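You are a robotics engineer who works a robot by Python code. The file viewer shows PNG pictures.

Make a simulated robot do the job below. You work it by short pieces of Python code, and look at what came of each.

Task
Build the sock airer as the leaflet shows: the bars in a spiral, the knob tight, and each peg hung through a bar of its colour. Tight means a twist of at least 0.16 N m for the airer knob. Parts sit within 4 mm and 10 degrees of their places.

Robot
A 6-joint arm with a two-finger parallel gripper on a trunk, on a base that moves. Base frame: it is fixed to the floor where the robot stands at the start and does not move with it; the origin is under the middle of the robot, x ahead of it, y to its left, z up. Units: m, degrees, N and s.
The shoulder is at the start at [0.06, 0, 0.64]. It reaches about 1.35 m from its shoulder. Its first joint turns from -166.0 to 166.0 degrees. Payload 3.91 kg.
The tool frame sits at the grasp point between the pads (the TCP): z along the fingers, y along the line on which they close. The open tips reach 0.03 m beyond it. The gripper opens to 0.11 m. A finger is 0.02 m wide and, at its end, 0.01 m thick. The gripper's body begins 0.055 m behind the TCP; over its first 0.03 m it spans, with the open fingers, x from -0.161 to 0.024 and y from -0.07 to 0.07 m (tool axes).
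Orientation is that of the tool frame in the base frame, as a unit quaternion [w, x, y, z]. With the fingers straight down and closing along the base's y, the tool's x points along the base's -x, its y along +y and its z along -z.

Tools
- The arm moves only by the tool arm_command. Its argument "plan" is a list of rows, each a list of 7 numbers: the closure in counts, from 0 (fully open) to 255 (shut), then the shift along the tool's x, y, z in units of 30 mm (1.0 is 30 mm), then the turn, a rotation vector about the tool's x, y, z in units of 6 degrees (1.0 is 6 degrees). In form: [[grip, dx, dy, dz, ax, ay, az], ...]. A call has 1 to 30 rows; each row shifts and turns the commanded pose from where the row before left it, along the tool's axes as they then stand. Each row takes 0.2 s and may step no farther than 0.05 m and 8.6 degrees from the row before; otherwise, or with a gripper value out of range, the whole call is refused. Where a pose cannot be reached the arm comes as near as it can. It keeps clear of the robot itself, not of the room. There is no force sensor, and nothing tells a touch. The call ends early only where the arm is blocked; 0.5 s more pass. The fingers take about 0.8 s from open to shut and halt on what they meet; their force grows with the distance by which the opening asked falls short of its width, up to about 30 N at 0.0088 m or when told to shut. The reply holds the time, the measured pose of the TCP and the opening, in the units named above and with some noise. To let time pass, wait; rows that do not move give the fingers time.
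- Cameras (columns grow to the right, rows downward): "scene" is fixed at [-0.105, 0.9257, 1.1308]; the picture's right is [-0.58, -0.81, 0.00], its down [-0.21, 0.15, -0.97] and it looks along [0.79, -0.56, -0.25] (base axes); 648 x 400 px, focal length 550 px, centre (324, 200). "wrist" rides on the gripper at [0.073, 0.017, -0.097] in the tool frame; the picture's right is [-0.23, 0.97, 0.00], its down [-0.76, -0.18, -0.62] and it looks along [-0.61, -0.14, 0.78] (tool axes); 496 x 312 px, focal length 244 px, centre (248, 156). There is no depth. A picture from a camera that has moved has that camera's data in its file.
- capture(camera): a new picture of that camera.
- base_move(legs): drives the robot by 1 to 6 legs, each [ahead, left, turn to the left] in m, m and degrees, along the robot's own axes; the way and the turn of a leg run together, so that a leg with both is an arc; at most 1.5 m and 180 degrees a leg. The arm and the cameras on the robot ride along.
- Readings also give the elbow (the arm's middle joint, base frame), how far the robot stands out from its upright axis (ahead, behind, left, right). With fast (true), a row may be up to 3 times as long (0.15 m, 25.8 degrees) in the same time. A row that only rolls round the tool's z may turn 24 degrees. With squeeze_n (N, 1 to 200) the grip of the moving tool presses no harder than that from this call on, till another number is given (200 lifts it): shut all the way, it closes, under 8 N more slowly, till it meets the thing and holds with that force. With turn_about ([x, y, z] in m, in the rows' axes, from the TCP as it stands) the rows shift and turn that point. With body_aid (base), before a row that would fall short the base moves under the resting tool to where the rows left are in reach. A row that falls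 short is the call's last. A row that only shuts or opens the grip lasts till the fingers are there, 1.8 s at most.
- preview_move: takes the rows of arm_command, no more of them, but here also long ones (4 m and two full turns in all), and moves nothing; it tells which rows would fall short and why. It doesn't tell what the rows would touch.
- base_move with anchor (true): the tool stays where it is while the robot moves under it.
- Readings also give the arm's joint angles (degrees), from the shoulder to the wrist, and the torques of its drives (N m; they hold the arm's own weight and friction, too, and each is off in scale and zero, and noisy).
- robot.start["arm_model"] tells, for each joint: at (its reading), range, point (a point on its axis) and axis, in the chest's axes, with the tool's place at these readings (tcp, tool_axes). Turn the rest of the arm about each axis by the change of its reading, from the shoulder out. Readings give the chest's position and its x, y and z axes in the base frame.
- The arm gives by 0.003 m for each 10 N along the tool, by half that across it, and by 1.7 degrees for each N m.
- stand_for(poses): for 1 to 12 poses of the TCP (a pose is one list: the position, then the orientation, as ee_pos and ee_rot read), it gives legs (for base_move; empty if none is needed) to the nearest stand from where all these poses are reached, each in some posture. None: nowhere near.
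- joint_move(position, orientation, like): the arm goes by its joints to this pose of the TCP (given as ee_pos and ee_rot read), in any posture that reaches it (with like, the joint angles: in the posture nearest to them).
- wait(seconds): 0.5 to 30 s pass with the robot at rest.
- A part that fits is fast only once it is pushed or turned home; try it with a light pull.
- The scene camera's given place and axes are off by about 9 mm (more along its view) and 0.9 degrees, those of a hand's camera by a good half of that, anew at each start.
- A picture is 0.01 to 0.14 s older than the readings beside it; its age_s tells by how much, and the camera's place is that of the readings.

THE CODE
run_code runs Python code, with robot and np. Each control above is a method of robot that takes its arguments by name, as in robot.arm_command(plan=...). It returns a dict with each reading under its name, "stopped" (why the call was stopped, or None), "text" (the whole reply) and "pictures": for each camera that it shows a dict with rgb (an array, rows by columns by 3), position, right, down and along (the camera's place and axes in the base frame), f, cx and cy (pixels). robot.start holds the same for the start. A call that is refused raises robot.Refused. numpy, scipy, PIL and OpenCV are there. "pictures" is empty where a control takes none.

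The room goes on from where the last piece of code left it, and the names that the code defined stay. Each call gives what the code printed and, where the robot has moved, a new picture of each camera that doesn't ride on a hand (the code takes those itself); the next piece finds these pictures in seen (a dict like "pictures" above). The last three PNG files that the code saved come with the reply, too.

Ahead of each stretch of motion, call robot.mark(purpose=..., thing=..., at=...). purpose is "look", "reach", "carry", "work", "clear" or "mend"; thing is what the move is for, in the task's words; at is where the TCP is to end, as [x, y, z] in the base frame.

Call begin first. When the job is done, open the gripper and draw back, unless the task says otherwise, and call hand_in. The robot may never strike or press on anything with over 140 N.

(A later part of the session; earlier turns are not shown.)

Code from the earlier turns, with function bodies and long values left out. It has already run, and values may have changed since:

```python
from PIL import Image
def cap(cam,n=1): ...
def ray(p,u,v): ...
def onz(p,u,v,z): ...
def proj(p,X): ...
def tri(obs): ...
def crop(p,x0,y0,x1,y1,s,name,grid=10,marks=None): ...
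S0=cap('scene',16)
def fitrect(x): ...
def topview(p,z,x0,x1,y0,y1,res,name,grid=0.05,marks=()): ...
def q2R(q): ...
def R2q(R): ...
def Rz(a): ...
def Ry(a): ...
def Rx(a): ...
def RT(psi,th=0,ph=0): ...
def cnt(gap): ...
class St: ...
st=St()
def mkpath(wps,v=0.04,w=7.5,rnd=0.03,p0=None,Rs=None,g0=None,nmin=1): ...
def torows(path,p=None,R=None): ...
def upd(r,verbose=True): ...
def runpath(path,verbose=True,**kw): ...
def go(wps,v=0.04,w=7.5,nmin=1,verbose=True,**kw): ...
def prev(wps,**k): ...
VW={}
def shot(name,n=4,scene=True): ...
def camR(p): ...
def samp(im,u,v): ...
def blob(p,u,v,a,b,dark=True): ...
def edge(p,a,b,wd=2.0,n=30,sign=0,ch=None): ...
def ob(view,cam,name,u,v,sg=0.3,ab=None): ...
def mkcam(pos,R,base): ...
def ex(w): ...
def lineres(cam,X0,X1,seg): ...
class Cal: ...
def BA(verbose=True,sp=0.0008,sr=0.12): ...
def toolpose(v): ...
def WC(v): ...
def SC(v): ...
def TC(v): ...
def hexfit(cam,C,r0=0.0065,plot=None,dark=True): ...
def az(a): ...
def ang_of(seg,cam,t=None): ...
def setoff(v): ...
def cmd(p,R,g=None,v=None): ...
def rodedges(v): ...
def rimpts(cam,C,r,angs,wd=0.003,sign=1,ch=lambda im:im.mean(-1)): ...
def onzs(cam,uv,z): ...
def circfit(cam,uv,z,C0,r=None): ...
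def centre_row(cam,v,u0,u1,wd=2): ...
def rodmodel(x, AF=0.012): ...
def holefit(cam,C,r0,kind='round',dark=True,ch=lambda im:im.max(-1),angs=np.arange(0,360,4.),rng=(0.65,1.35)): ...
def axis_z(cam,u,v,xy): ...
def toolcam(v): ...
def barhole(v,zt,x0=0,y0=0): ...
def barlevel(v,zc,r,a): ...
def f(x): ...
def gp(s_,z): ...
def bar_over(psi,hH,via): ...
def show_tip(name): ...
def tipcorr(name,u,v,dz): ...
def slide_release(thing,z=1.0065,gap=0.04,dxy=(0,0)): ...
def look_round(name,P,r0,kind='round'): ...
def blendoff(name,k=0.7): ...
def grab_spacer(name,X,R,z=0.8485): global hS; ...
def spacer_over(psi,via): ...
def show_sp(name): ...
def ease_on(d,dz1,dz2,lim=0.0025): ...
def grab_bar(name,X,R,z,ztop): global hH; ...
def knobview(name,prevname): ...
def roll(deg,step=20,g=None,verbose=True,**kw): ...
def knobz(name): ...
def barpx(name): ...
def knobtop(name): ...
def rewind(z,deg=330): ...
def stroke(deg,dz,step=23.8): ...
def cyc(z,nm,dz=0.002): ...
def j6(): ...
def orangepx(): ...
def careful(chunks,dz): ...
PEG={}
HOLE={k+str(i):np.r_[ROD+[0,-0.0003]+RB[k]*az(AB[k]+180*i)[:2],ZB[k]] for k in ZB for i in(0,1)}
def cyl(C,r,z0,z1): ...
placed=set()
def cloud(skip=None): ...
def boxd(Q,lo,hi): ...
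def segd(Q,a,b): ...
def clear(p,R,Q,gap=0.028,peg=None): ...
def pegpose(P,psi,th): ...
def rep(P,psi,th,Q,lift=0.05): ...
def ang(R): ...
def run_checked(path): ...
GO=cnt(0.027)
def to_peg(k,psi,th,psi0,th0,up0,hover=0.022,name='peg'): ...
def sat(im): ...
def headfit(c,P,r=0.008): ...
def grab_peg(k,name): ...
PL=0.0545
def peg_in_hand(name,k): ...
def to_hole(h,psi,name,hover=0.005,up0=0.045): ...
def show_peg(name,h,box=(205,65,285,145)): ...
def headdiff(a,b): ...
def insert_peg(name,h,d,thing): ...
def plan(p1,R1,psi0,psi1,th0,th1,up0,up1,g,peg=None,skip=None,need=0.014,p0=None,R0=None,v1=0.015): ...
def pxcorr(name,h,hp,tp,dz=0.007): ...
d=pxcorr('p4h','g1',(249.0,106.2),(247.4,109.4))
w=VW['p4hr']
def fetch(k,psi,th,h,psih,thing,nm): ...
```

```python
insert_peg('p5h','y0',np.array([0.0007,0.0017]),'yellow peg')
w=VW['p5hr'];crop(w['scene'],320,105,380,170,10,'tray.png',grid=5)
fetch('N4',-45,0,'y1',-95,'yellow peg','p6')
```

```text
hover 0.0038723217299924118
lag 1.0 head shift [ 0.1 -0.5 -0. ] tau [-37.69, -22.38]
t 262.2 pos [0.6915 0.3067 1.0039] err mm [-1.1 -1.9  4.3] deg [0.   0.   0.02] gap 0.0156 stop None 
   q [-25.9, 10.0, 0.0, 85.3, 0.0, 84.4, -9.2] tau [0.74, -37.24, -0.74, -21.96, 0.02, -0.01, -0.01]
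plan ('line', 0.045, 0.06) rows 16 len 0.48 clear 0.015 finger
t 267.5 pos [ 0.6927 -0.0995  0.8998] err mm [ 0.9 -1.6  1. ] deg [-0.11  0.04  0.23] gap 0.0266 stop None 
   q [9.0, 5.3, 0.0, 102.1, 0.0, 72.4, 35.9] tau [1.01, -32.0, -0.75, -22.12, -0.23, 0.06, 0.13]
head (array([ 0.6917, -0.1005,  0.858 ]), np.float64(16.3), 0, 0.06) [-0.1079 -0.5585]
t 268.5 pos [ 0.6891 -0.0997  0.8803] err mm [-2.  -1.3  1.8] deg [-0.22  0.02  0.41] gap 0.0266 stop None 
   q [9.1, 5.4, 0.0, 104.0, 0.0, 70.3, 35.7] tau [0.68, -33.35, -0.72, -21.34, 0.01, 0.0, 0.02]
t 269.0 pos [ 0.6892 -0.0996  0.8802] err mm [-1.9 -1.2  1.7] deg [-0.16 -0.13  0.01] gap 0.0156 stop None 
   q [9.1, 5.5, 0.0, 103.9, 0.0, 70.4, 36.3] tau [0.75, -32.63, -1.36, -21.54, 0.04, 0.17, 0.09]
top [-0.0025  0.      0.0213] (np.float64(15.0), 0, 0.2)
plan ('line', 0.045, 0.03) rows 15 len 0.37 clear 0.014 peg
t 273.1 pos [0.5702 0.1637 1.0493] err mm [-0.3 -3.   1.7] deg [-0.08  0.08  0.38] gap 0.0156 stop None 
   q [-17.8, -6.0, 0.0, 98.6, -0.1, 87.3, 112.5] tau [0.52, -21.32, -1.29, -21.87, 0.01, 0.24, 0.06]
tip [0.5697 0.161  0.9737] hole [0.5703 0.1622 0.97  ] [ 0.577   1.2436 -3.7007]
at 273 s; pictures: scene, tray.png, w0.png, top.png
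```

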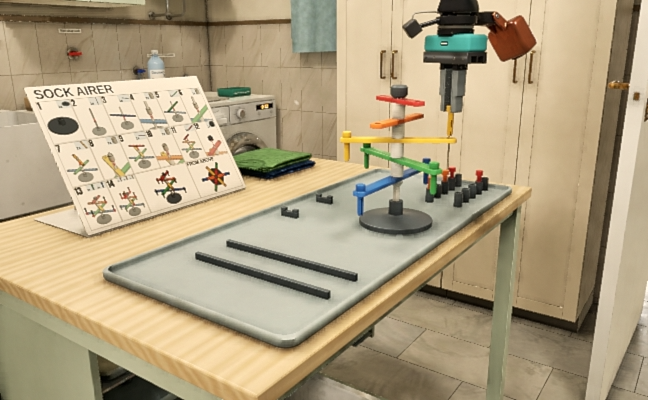

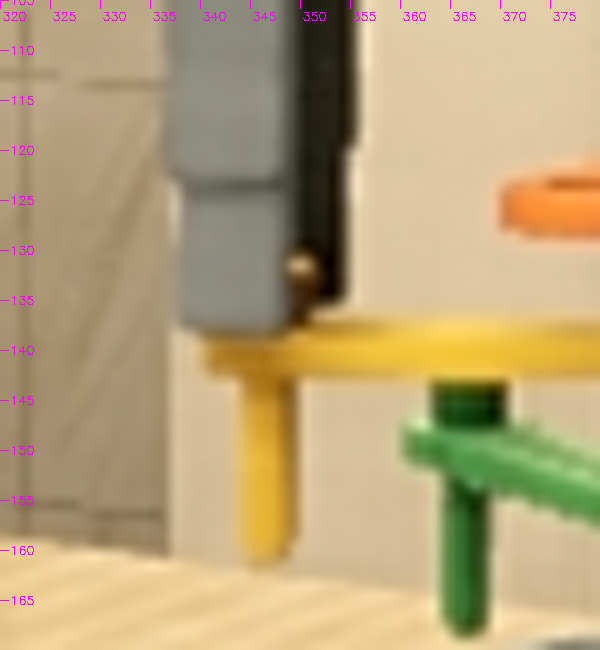

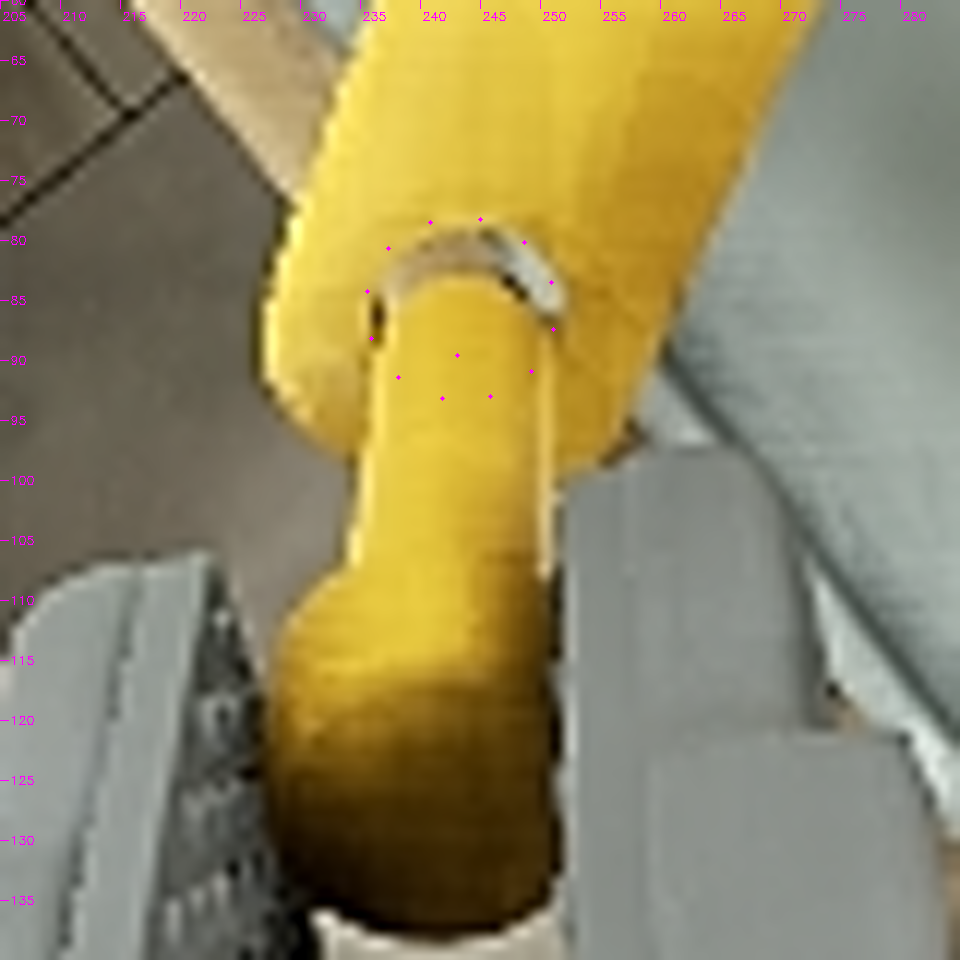

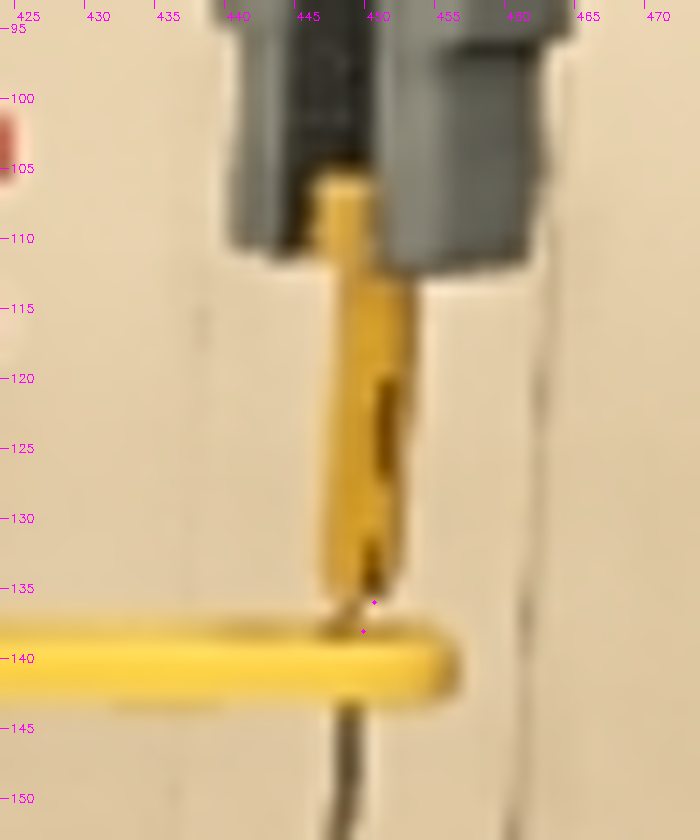

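```python
insert_peg('p6h','y1',0.00095*az(249)+0.0004*az(339),'yellow peg')
w=VW['p6hr'];crop(w['scene'],420,105,480,170,10,'tray.png',grid=5)
fetch('F0',-70.5,-20,'o1',-70.5,'orange peg','p7')
```

```text
hover 0.0037007487319430377
lag 0.8 head shift [ 0.2 -0.9 -0. ] tau [-21.29, -22.05]
t 275.7 pos [0.5704 0.1618 1.0034] err mm [-0.1 -3.9  2.5] deg [-0.08  0.08  0.38] gap 0.0156 stop None 
   q [-17.7, -6.0, 0.0, 103.3, -0.1, 82.5, 112.4] tau [-0.32, -22.91, -1.12, -21.67, -0.21, 0.25, 0.11]
plan ('orbit', 0.045, 0, 65) rows 10 len 0.25 clear 0.023 finger
t 278.9 pos [0.7023 0.0638 0.9003] err mm [-0.4 -2.1  1.3] deg [ 0.14  0.07 -0.07] gap 0.0264 stop None 
   q [0.2, 7.9, 0.0, 100.1, 19.3, 79.5, 65.6] tau [0.16, -34.5, -1.86, -21.18, 0.21, 0.36, 0.1]
head (array([0.6988, 0.0723, 0.858 ]), np.float64(16.46), 0, 0.06) [-0.9472  0.041 ]
t 280.0 pos [0.7012 0.064  0.881 ] err mm [-1.1 -2.   2.8] deg [ 0.29  0.11 -0.17] gap 0.0264 stop None 
   q [0.2, 8.2, 0.0, 101.7, 19.4, 77.6, 64.9] tau [0.5, -36.09, -0.89, -20.29, 0.31, 0.17, 0.24]
t 280.6 pos [0.7015 0.0638 0.8807] err mm [-0.8 -2.2  2.5] deg [0.21 0.26 0.37] gap 0.0153 stop None 
   q [0.2, 8.3, 0.0, 101.6, 19.3, 77.8, 64.4] tau [1.42, -35.11, -1.1, -21.71, 0.32, 0.38, 0.23]
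top [0.0011 0.     0.0241] (np.float64(16.69), 0, 0.13)
plan ('orbit', 0.07, 0, -3) rows 12 len 0.26 clear 0.014 peg
t 283.5 pos [0.661  0.1538 1.0867] err mm [ 1.2 -1.6  2.1] deg [0.06 0.21 0.47] gap 0.0153 stop None 
   q [-8.0, 3.3, 0.0, 86.0, 19.7, 94.6, 79.0] tau [0.21, -31.17, -0.9, -21.1, 0.33, 0.48, 0.1]
tip [0.6567 0.1628 1.01  ] hole [0.6567 0.1621 1.006 ] [ 0.012  -0.7829 -4.0059]
at 283 s; pictures: scene, tray.png, w0.png, top.png
```

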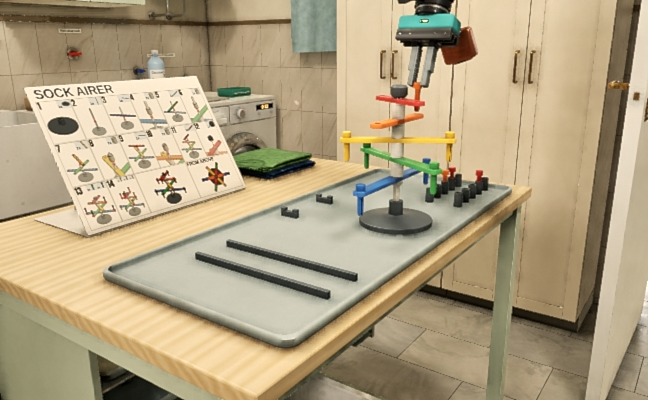

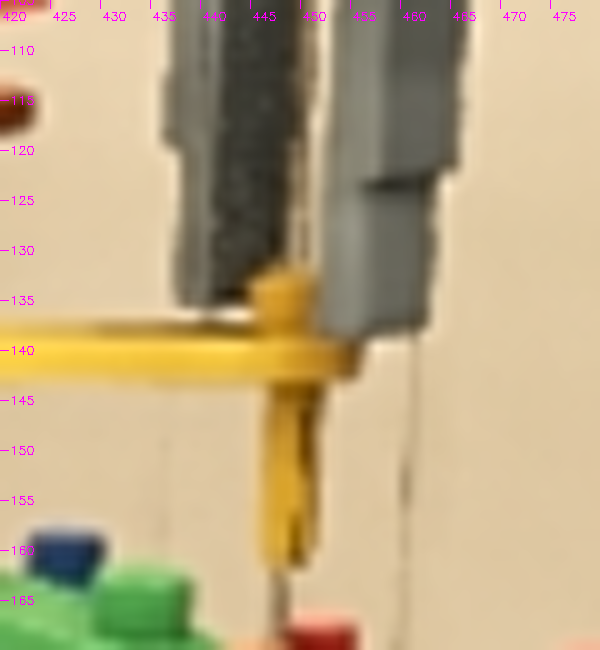

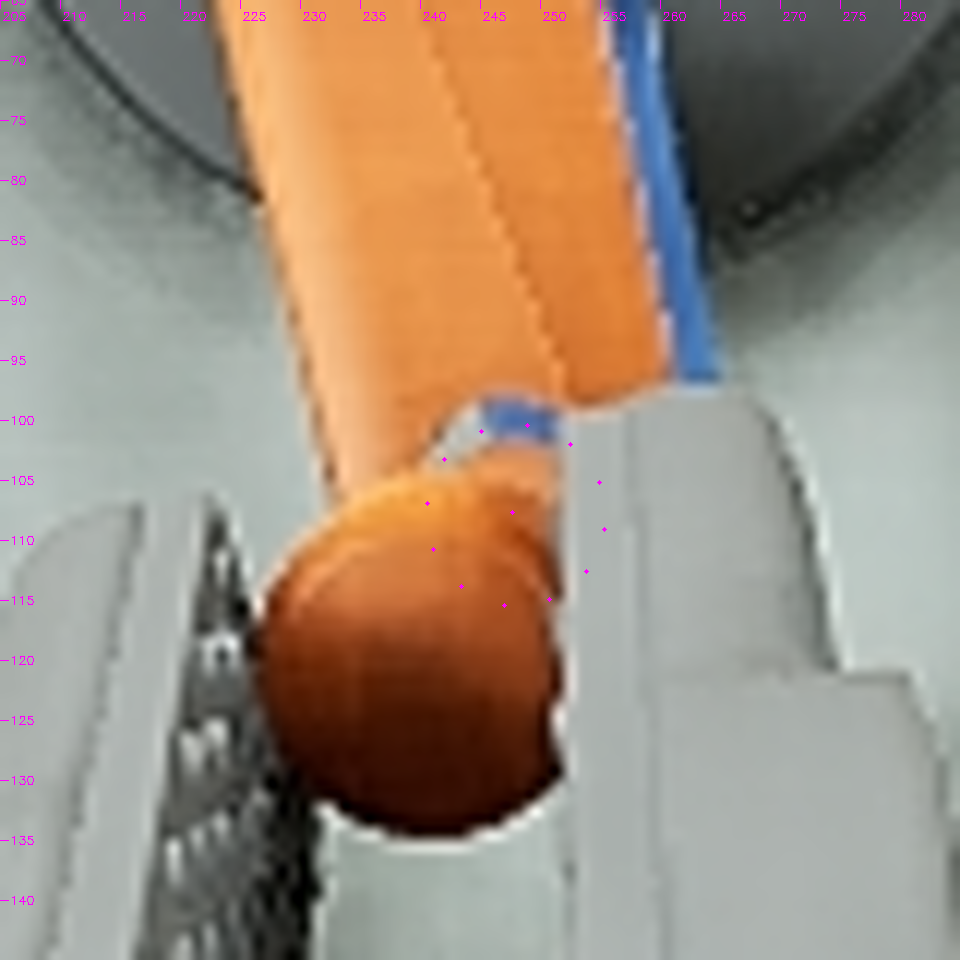

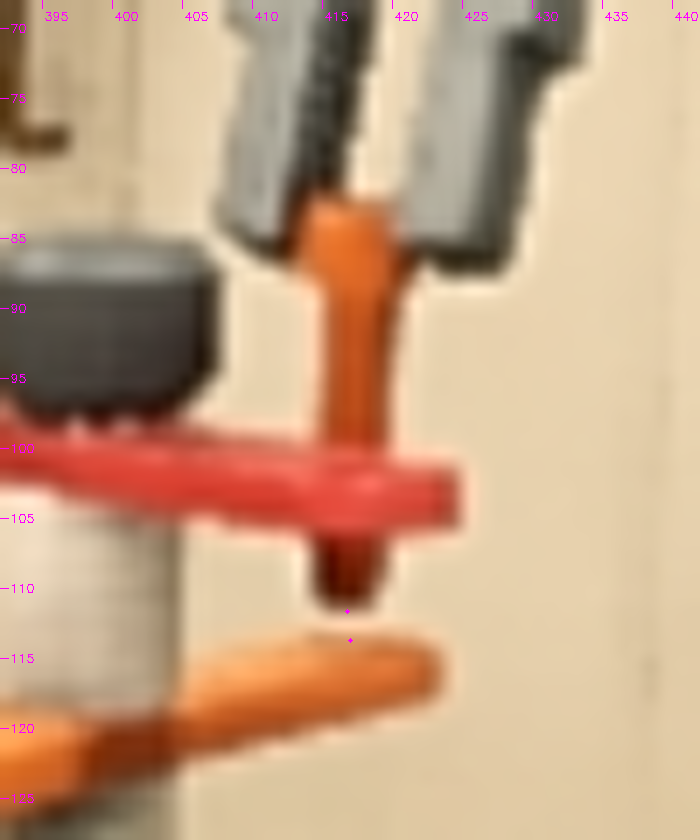

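```python
d=pxcorr('p7h','o1',(247.9,105.3),(248.1,108.2))
insert_peg('p7h','o1',0.9*d,'orange peg')
w=VW['p7hr'];crop(w['scene'],385,85,445,150,10,'tray.png',grid=5)
fetch('F2',-30,0,'o0',15,'orange peg','p8')
```

```text
corr [-0.8718  1.2281]
hover 0.004005919917056344
lag 1.6 head shift [-0.1 -0.1 -0. ] tau [-31.33, -21.07]
t 286.1 pos [0.6585 0.1525 1.0392] err mm [-0.5 -4.   1.7] deg [0.09 0.06 0.44] gap 0.0153 stop None 
   q [-8.0, 2.9, 0.0, 91.4, 19.6, 89.9, 77.3] tau [0.35, -31.81, -1.07, -21.95, 0.39, 0.22, 0.13]
plan ('orbit', 0.045, -0.03, 2) rows 12 len 0.25 clear 0.020 finger
t 289.5 pos [ 0.7271 -0.0028  0.9017] err mm [ 0.7 -1.7  2.9] deg [ 0.    0.   -0.27] gap 0.0265 stop None 
   q [0.3, 7.7, 0.0, 98.8, 0.1, 73.3, 29.7] tau [0.31, -34.92, -0.98, -21.19, -0.03, -0.03, 0.21]
head (array([ 0.725 , -0.0036,  0.858 ]), np.float64(17.69), 0, 0.13) [-1.3779 -0.4803]
t 290.5 pos [ 0.727  -0.002   0.8795] err mm [ 0.9 -1.3  2.6] deg [0.04 0.07 0.16] gap 0.0265 stop None 
   q [0.2, 8.2, 0.0, 100.6, 0.1, 71.1, 29.4] tau [-0.21, -35.58, -1.2, -21.57, 0.02, 0.12, 0.2]
t 291.0 pos [ 0.7267 -0.0017  0.8802] err mm [ 0.6 -1.   3.3] deg [0.04 0.07 0.16] gap 0.0154 stop None 
   q [0.2, 8.2, 0.0, 100.6, 0.1, 71.1, 29.4] tau [0.88, -36.11, -0.68, -21.19, 0.08, 0.18, 0.04]
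top [-0.0007  0.      0.0211] (np.float64(16.63), 0, 0.09)
plan ('line', 0.07, 0.1) rows 18 len 0.49 clear 0.014 peg
t 295.0 pos [0.604  0.3051 1.0882] err mm [-1.3 -2.1  4.8] deg [-0.11 -0.01  0.06] gap 0.0153 stop None 
   q [-29.3, 2.7, 0.0, 85.2, 0.0, 91.8, 14.2] tau [1.43, -31.24, -1.38, -21.2, -0.05, 0.04, 0.14]
tip [0.6043 0.3047 1.0131] hole [0.6059 0.3053 1.006 ] [ 1.6091  0.6867 -7.0591]
at 295 s; pictures: scene, tray.png, w0.png, top.png
```

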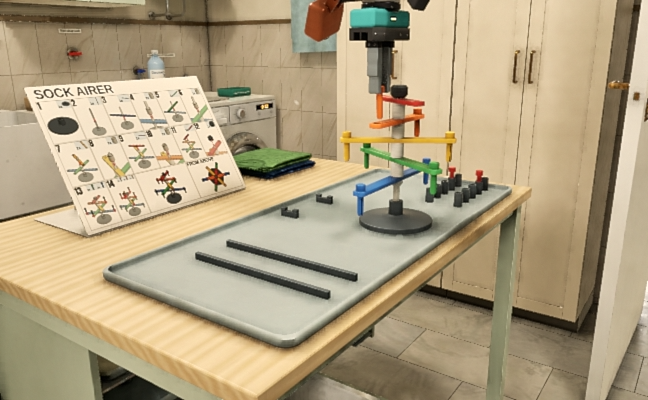

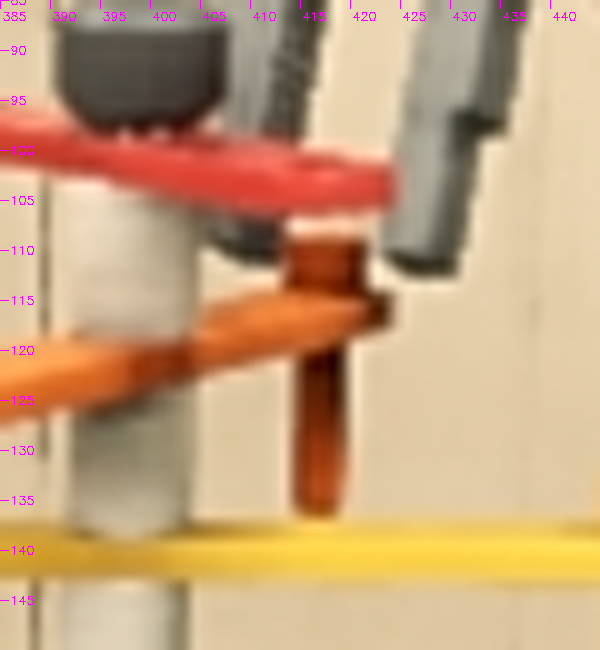

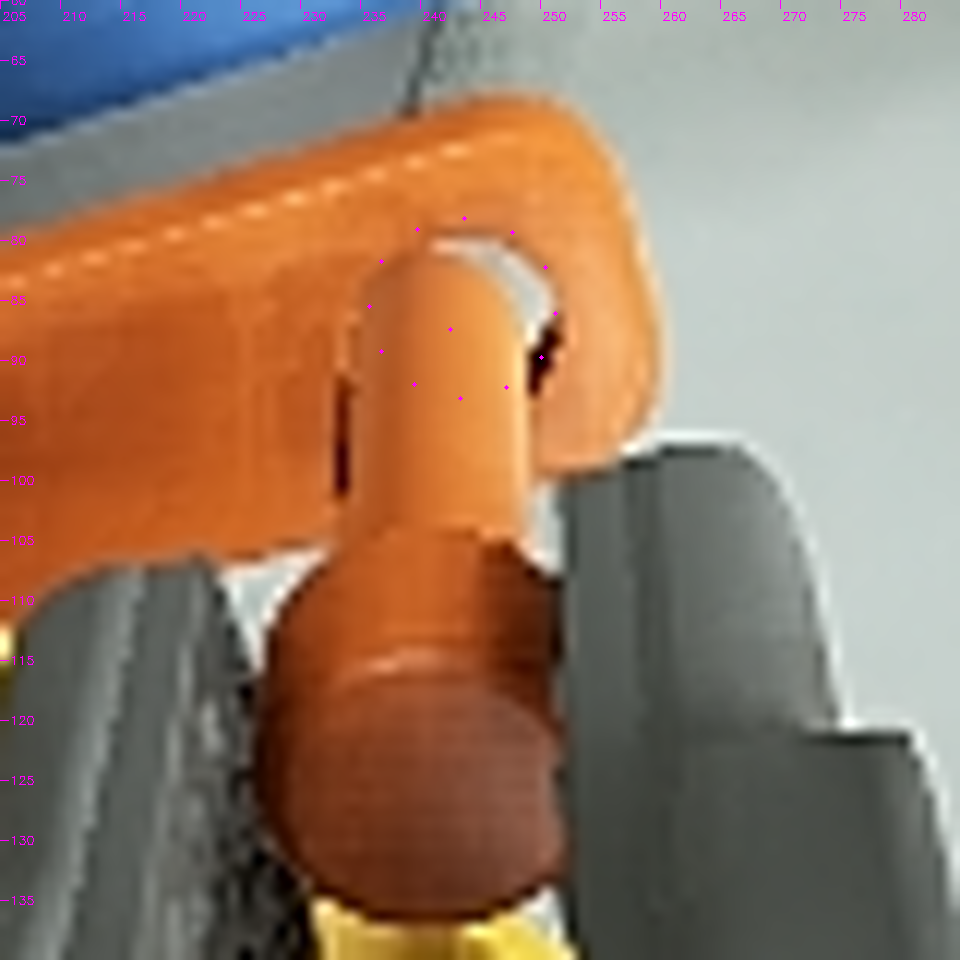

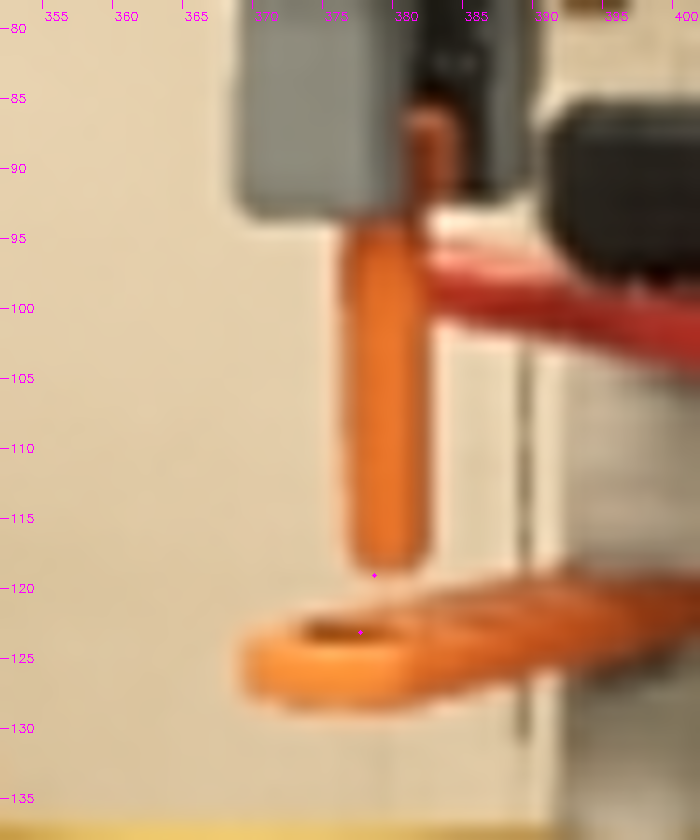

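```python
def insert_peg(name,h,d,thing,back=np.zeros(3)):
    p,R=toolpose(name);T=p+R@(st.top+PL*st.dn);hz=T[2]-HOLE[h][2];print('hover',hz)
    hz=float(np.clip(hz,0.003,0.0075));d=np.r_[d[:2],0];p0=st.p.copy();pb=st.mp.copy()
    go([(p0+d+[0,0,-hz*0.4],None,255,0.003),(p0+d+[0,0,-hz-0.007],None,255,0.004)],verbose=False)
    lag=(st.mp[2]-pb[2])-(st.p[2]-p0[2]);w=shot(name+'i',3)
    c=WC(name+'i');p,R=toolpose(name+'i');o=headfit(c,p+R@st.top);sh=R.T@(o[0]+[0,0,.001]-p)-st.top
    print('lag %.1f'%(lag*1000),'head shift',np.round(sh*1000,1),'tau',st.last['joint torques'][1:4:2])
    assert lag<0.003 and np.abs(sh).max()<0.0015
    go([(p0+d+back+[0,0,-hz-(PL-0.010)+0.0015],None,255,0.013)])
    robot.mark(purpose='clear',thing=thing,at=list(st.mp+[0,0,0.02]))
    runpath([(st.p,st.R,GO)],False);placed.add(h);shot(name+'r',4)
insert_peg('p8h','o0',0.0045*az(-1)+0.0018*az(89),'orange peg',back=-0.0011*az(-1)-0.0005*az(89))
w=VW['p8hr'];crop(w['scene'],350,90,410,160,10,'tray.png',grid=5)
fetch('F3',-25,0,'r1',-10,'red peg','p9')
```

```text
hover 0.007059051071702571
lag -2.2 head shift [-0.5 -0.4 -0. ] tau [-31.09, -21.42]
t 298.2 pos [0.6079 0.3053 1.0381] err mm [-0.8 -3.1  4.7] deg [ 0.01 -0.11  0.06] gap 0.0153 stop None 
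   q [-29.2, 2.7, 0.0, 90.5, 0.0, 86.5, 14.1] tau [0.92, -31.37, -1.51, -22.58, -0.07, 0.03, 0.11]
plan ('line', 0.1, 0.1) rows 17 len 0.53 clear 0.016 finger
t 303.3 pos [ 0.7396 -0.0425  0.9041] err mm [-0.2 -3.7  5.3] deg [0.25 0.06 0.04] gap 0.0268 stop None 
   q [3.6, 9.0, 0.0, 97.1, 0.2, 73.8, 21.2] tau [0.6, -35.67, -1.26, -21.37, -0.02, 0.05, 0.04]
head (array([ 0.7395, -0.042 ,  0.858 ]), np.float64(16.11), 0, 0.04) [-0.2147 -1.1488]
t 304.4 pos [ 0.7411 -0.0394  0.8787] err mm [ 1.  -0.9  3.2] deg [ 0.19 -0.14  0.06] gap 0.0268 stop None 
   q [3.3, 9.5, 0.0, 98.9, 0.0, 71.1, 21.6] tau [1.23, -37.02, -0.86, -21.17, -0.04, -0.04, 0.08]
t 304.9 pos [ 0.7412 -0.0393  0.8786] err mm [ 1.1 -0.8  3.1] deg [ 0.19 -0.14  0.06] gap 0.0154 stop None 
   q [3.3, 9.5, 0.0, 98.9, -0.1, 71.2, 21.7] tau [0.66, -36.38, -1.38, -21.34, 0.16, 0.17, 0.25]
top [0.0007 0.     0.0201] (np.float64(15.92), 0, 0.09)
plan ('line', 0.07, 0) rows 15 len 0.39 clear 0.019 peg
t 308.8 pos [0.689  0.2233 1.1213] err mm [ 0.  -1.7  2.9] deg [ 0.23 -0.02 -0.1 ] gap 0.0154 stop None 
   q [-19.5, 7.6, 0.0, 75.9, 0.1, 96.1, 29.6] tau [1.25, -35.37, -0.98, -21.28, -0.15, 0.0, 0.12]
tip [0.689  0.2234 1.0461] hole [0.6883 0.2231 1.042 ] [-0.6315 -0.2832 -4.1355]
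at 309 s; pictures: scene, tray.png, w0.png, top.png
```

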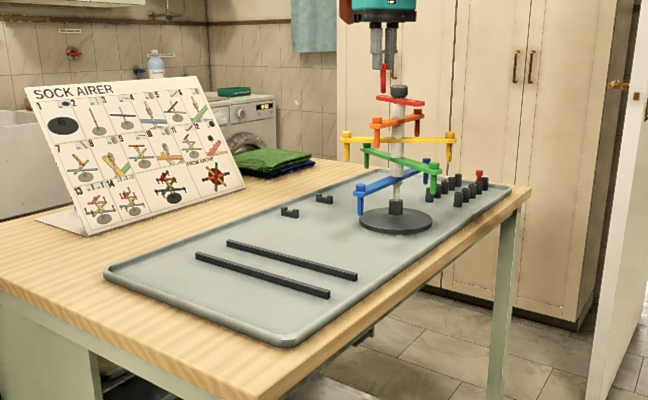

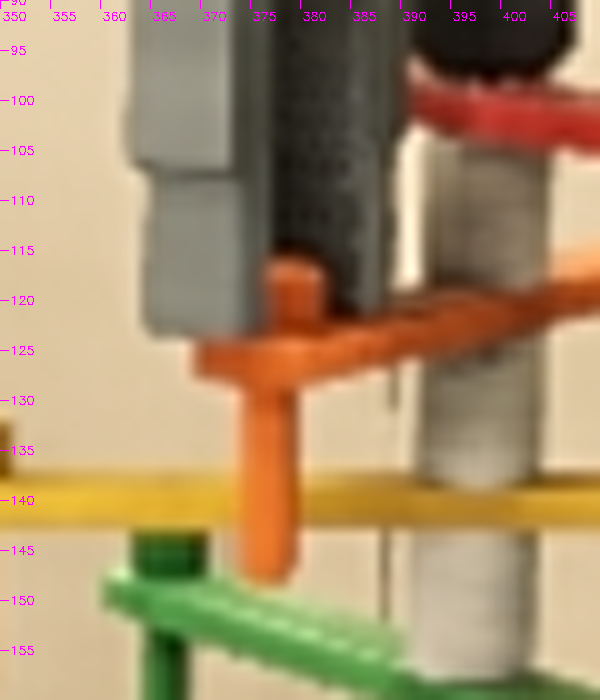

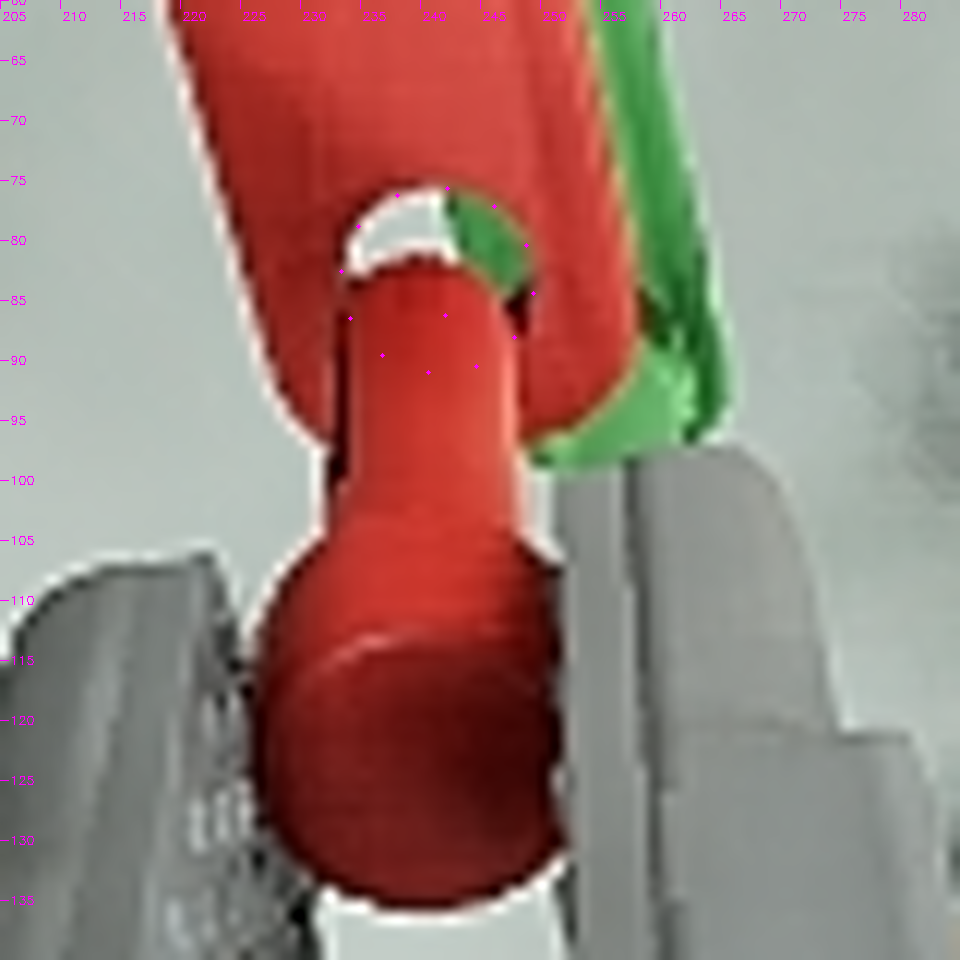

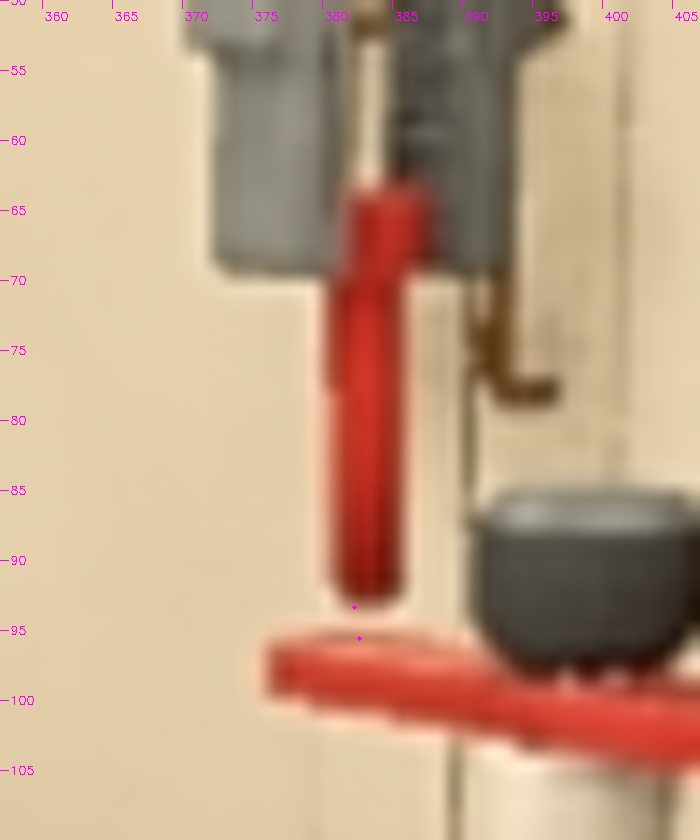

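```python
insert_peg('p9h','r1',0.0012*az(60),'red peg',back=-0.0006*az(64))
w=VW['p9hr'];crop(w['scene'],355,65,415,135,10,'tray.png',grid=5)
fetch('N3',-25,0,'r0',-25,'red peg','p10')
```

```text
hover 0.004135504269686008
lag -0.1 head shift [-0.3 -0.3 -0. ] tau [-34.42, -21.53]
t 311.5 pos [0.689  0.2206 1.074 ] err mm [-0.3 -4.9  2.8] deg [ 0.23 -0.02 -0.1 ] gap 0.0154 stop None 
   q [-19.4, 6.8, 0.0, 81.8, 0.1, 91.0, 29.5] tau [1.09, -35.18, -0.96, -22.0, -0.06, 0.06, 0.01]
plan ('line', 0.07, 0) rows 14 len 0.39 clear 0.022 finger
t 316.2 pos [ 0.6777 -0.0633  0.9004] err mm [-0.8 -3.1  1.6] deg [ 0.11 -0.02  0.29] gap 0.0267 stop None 
   q [5.8, 3.5, 0.0, 104.1, 0.2, 72.4, 19.0] tau [0.21, -30.83, -0.42, -22.63, -0.11, 0.24, 0.19]
head (array([ 0.6783, -0.063 ,  0.858 ]), np.float64(16.12), 0, 0.05) [-0.1216 -0.8204]
t 317.3 pos [ 0.6805 -0.0624  0.8799] err mm [ 1.4 -1.7  1.9] deg [ 0.11 -0.14 -0.08] gap 0.0267 stop None 
   q [5.8, 4.0, 0.0, 105.6, -0.1, 69.9, 19.6] tau [0.63, -32.28, -0.86, -20.94, -0.03, 0.14, 0.05]
t 317.8 pos [ 0.6805 -0.062   0.8796] err mm [ 1.4 -1.3  1.6] deg [ 0.11 -0.14 -0.08] gap 0.0156 stop None 
   q [5.7, 4.0, 0.0, 105.6, 0.0, 70.0, 19.6] tau [0.93, -30.82, 0.32, -22.25, 0.01, 0.03, 0.2]
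top [0.0007 0.     0.0209] (np.float64(16.19), 0, 0.08)
plan ('line', 0.07, 0) rows 16 len 0.43 clear 0.019 peg
t 322.1 pos [0.5746 0.2423 1.1224] err mm [-0.3 -3.7  3.2] deg [0.14 0.09 0.18] gap 0.0156 stop None 
   q [-25.2, -2.0, 0.0, 86.7, 0.2, 95.2, 50.1] tau [0.84, -25.53, -1.0, -21.19, -0.08, 0.13, 0.08]
tip [0.5737 0.2425 1.0479] hole [0.5743 0.2443 1.042 ] [ 0.5776  1.8038 -5.9072]
at 322 s; pictures: scene, tray.png, w0.png, top.png
```

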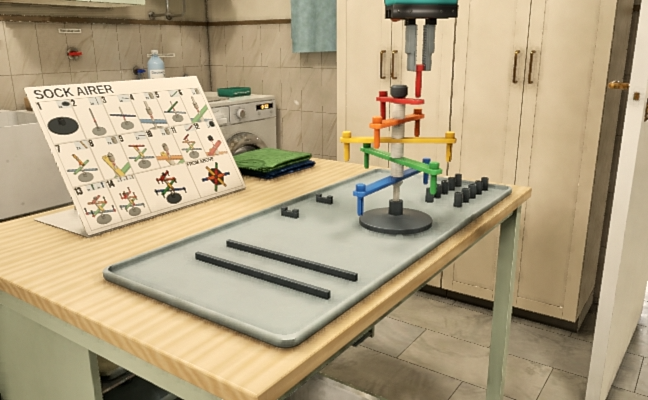

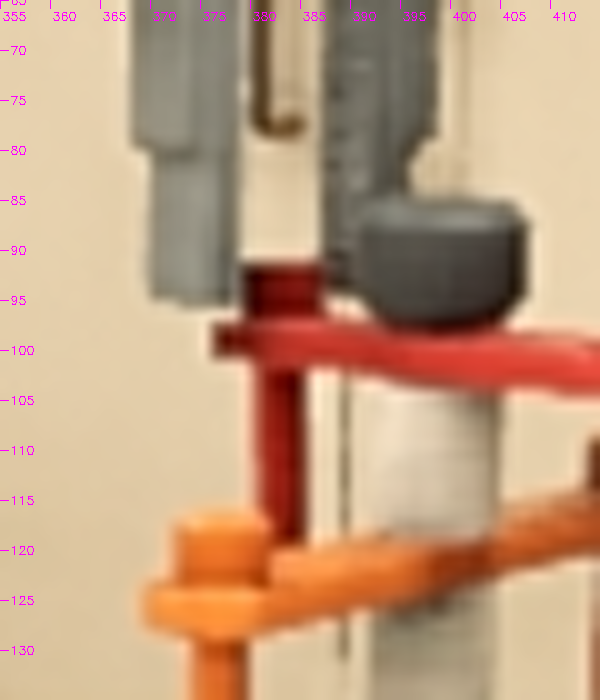

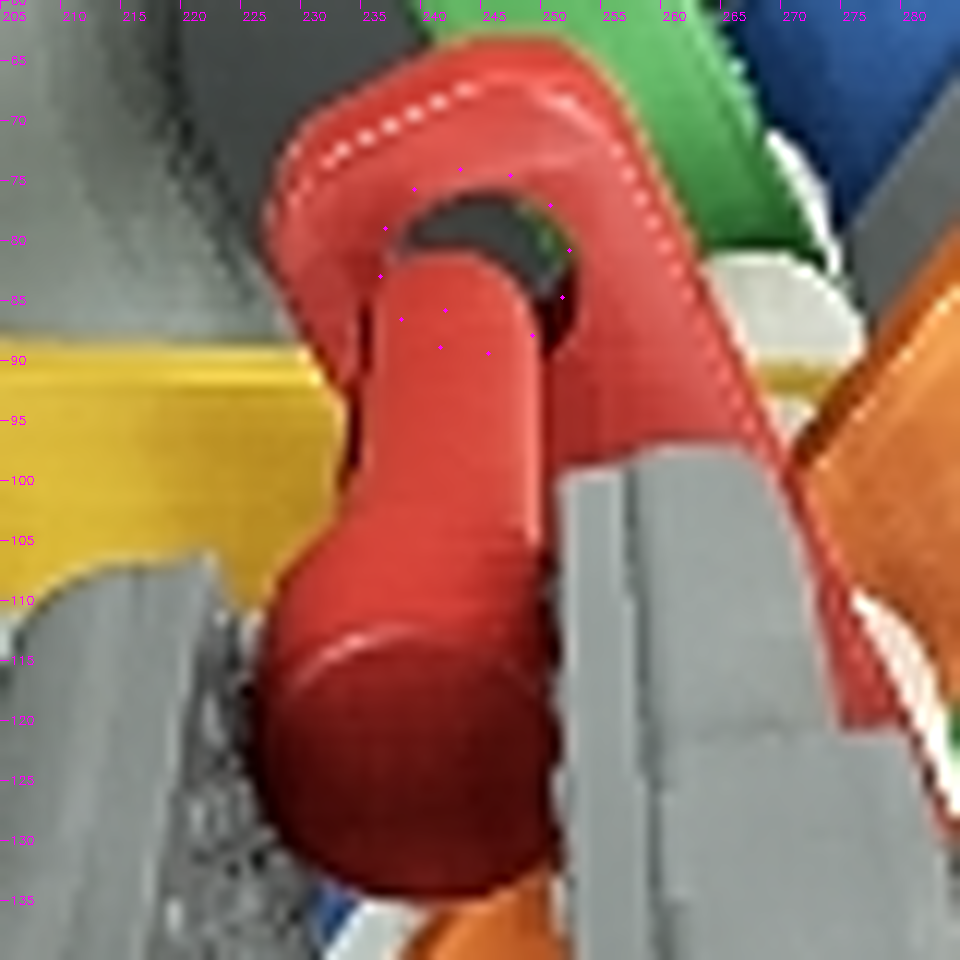

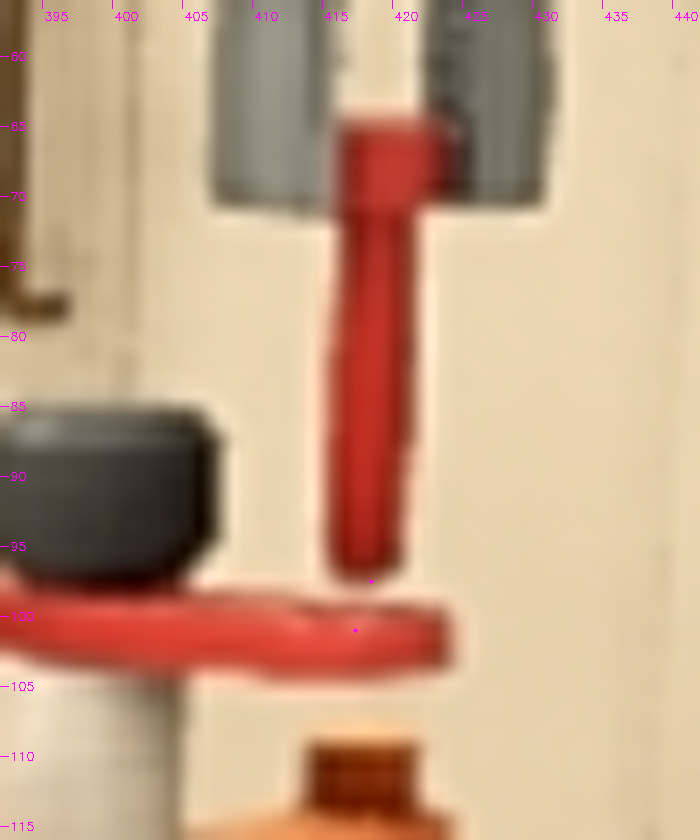

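```python
insert_peg('p10h','r0',0.0015*az(49),'red peg')
w=VW['p10hr'];crop(w['scene'],365,65,445,135,12,'top.png',grid=5);crop(w,170,50,330,200,6,'w0.png',grid=10)
```

```text
hover 0.005907163753946731
lag 0.0 head shift [ 0.1 -0.2  0. ] tau [-26.15, -21.24]
t 325.2 pos [0.5755 0.2432 1.075 ] err mm [-0.4 -3.9  4.7] deg [0.14 0.09 0.18] gap 0.0156 stop None 
   q [-25.3, -2.5, 0.0, 92.3, 0.2, 90.1, 50.2] tau [1.27, -24.85, -1.08, -22.77, 0.0, 0.15, 0.02]
at 326 s; pictures: scene, top.png, w0.png
```

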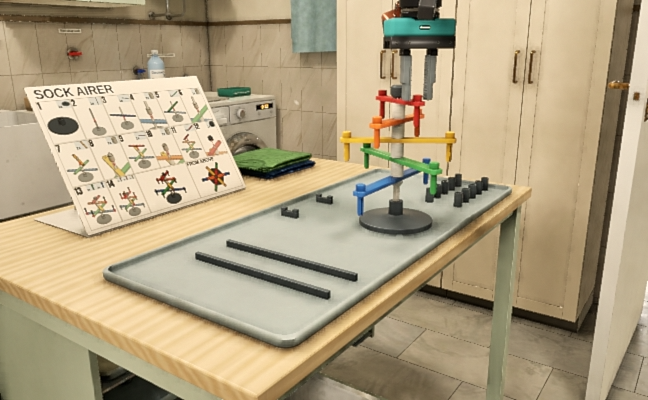

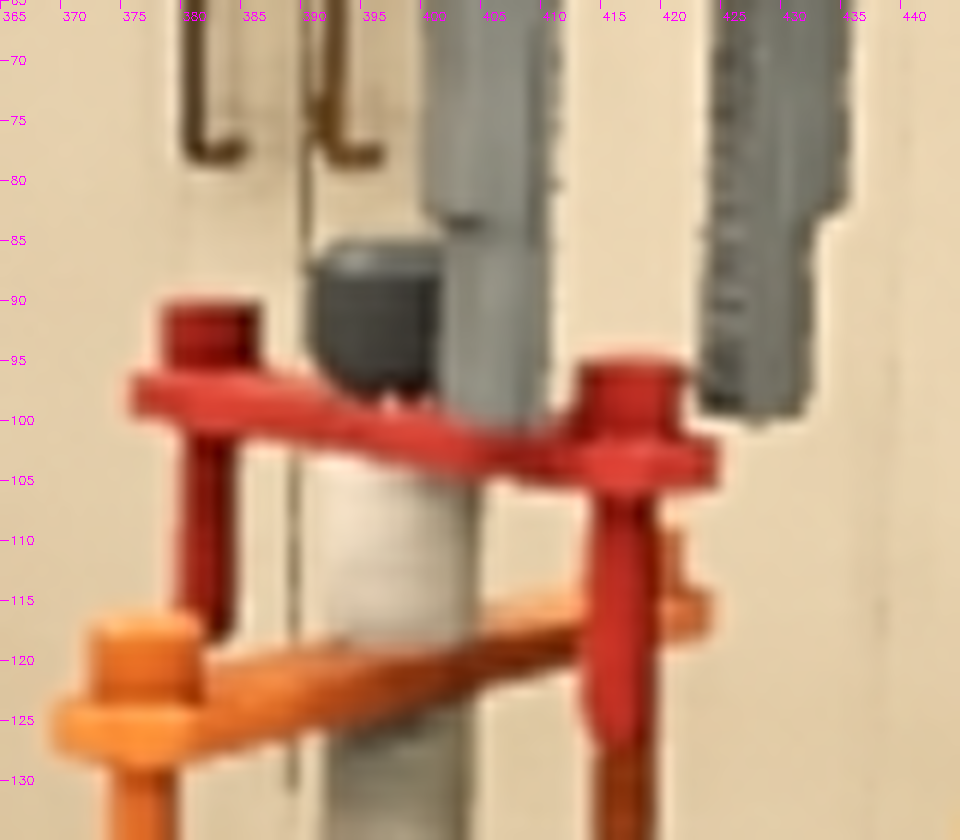

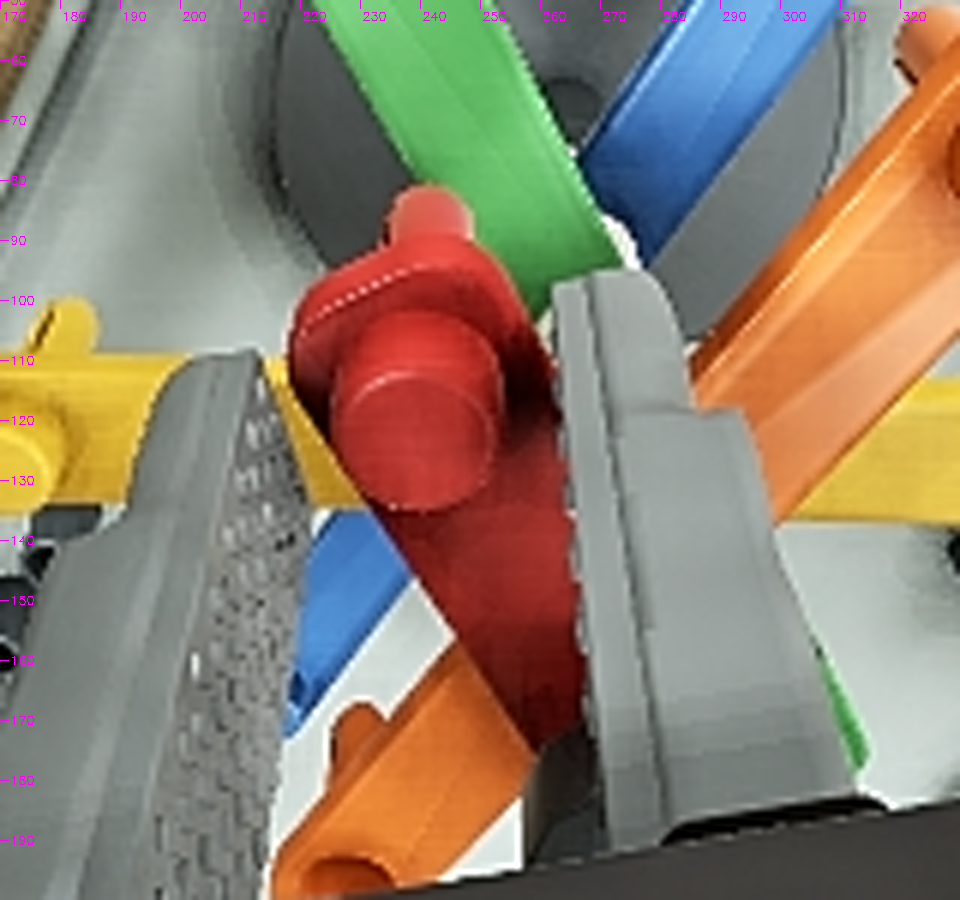

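```python
p_=st.p.copy()
robot.mark(purpose='clear',thing='sock airer',at=[0.45,0.22,1.2])
wp=[(p_+[0,0,0.045],None,GO,0.022),([0.45,0.22,1.2],RT(10),0)]
prev(wp);go(wp)
w=shot('end',12);s_=SC('end');c=WC('end')
tops=np.array([HOLE[k]+[0,0,0.010] for k in HOLE]);tips=np.array([HOLE[k]-[0,0,0.0445] for k in HOLE])
crop(w['scene'],325,75,495,240,7,'top.png',grid=10,marks=proj(s_,np.r_[tops,tips]))
crop(w,60,0,420,220,4,'w0.png',grid=20,marks=proj(c,tops))
dif=np.abs(w['scene']['rgb']-S0['rgb']).max(-1);Image.fromarray(np.clip(dif*3,0,255).astype(np.uint8)).resize((1296,800)).save('tray.png')
```

```text
9 every row is in reach
t 328.2 pos [0.4499 0.2159 1.2035] err mm [-0.1 -4.1  3.5] deg [-0.1  -0.12  0.1 ] gap 0.1101 stop None 
   q [-29.0, -11.9, 0.0, 87.6, -0.1, 104.0, 19.0] tau [1.26, -14.84, -0.79, -20.51, 0.17, 0.16, 0.05]
at 328 s; pictures: scene, top.png, w0.png, tray.png
```

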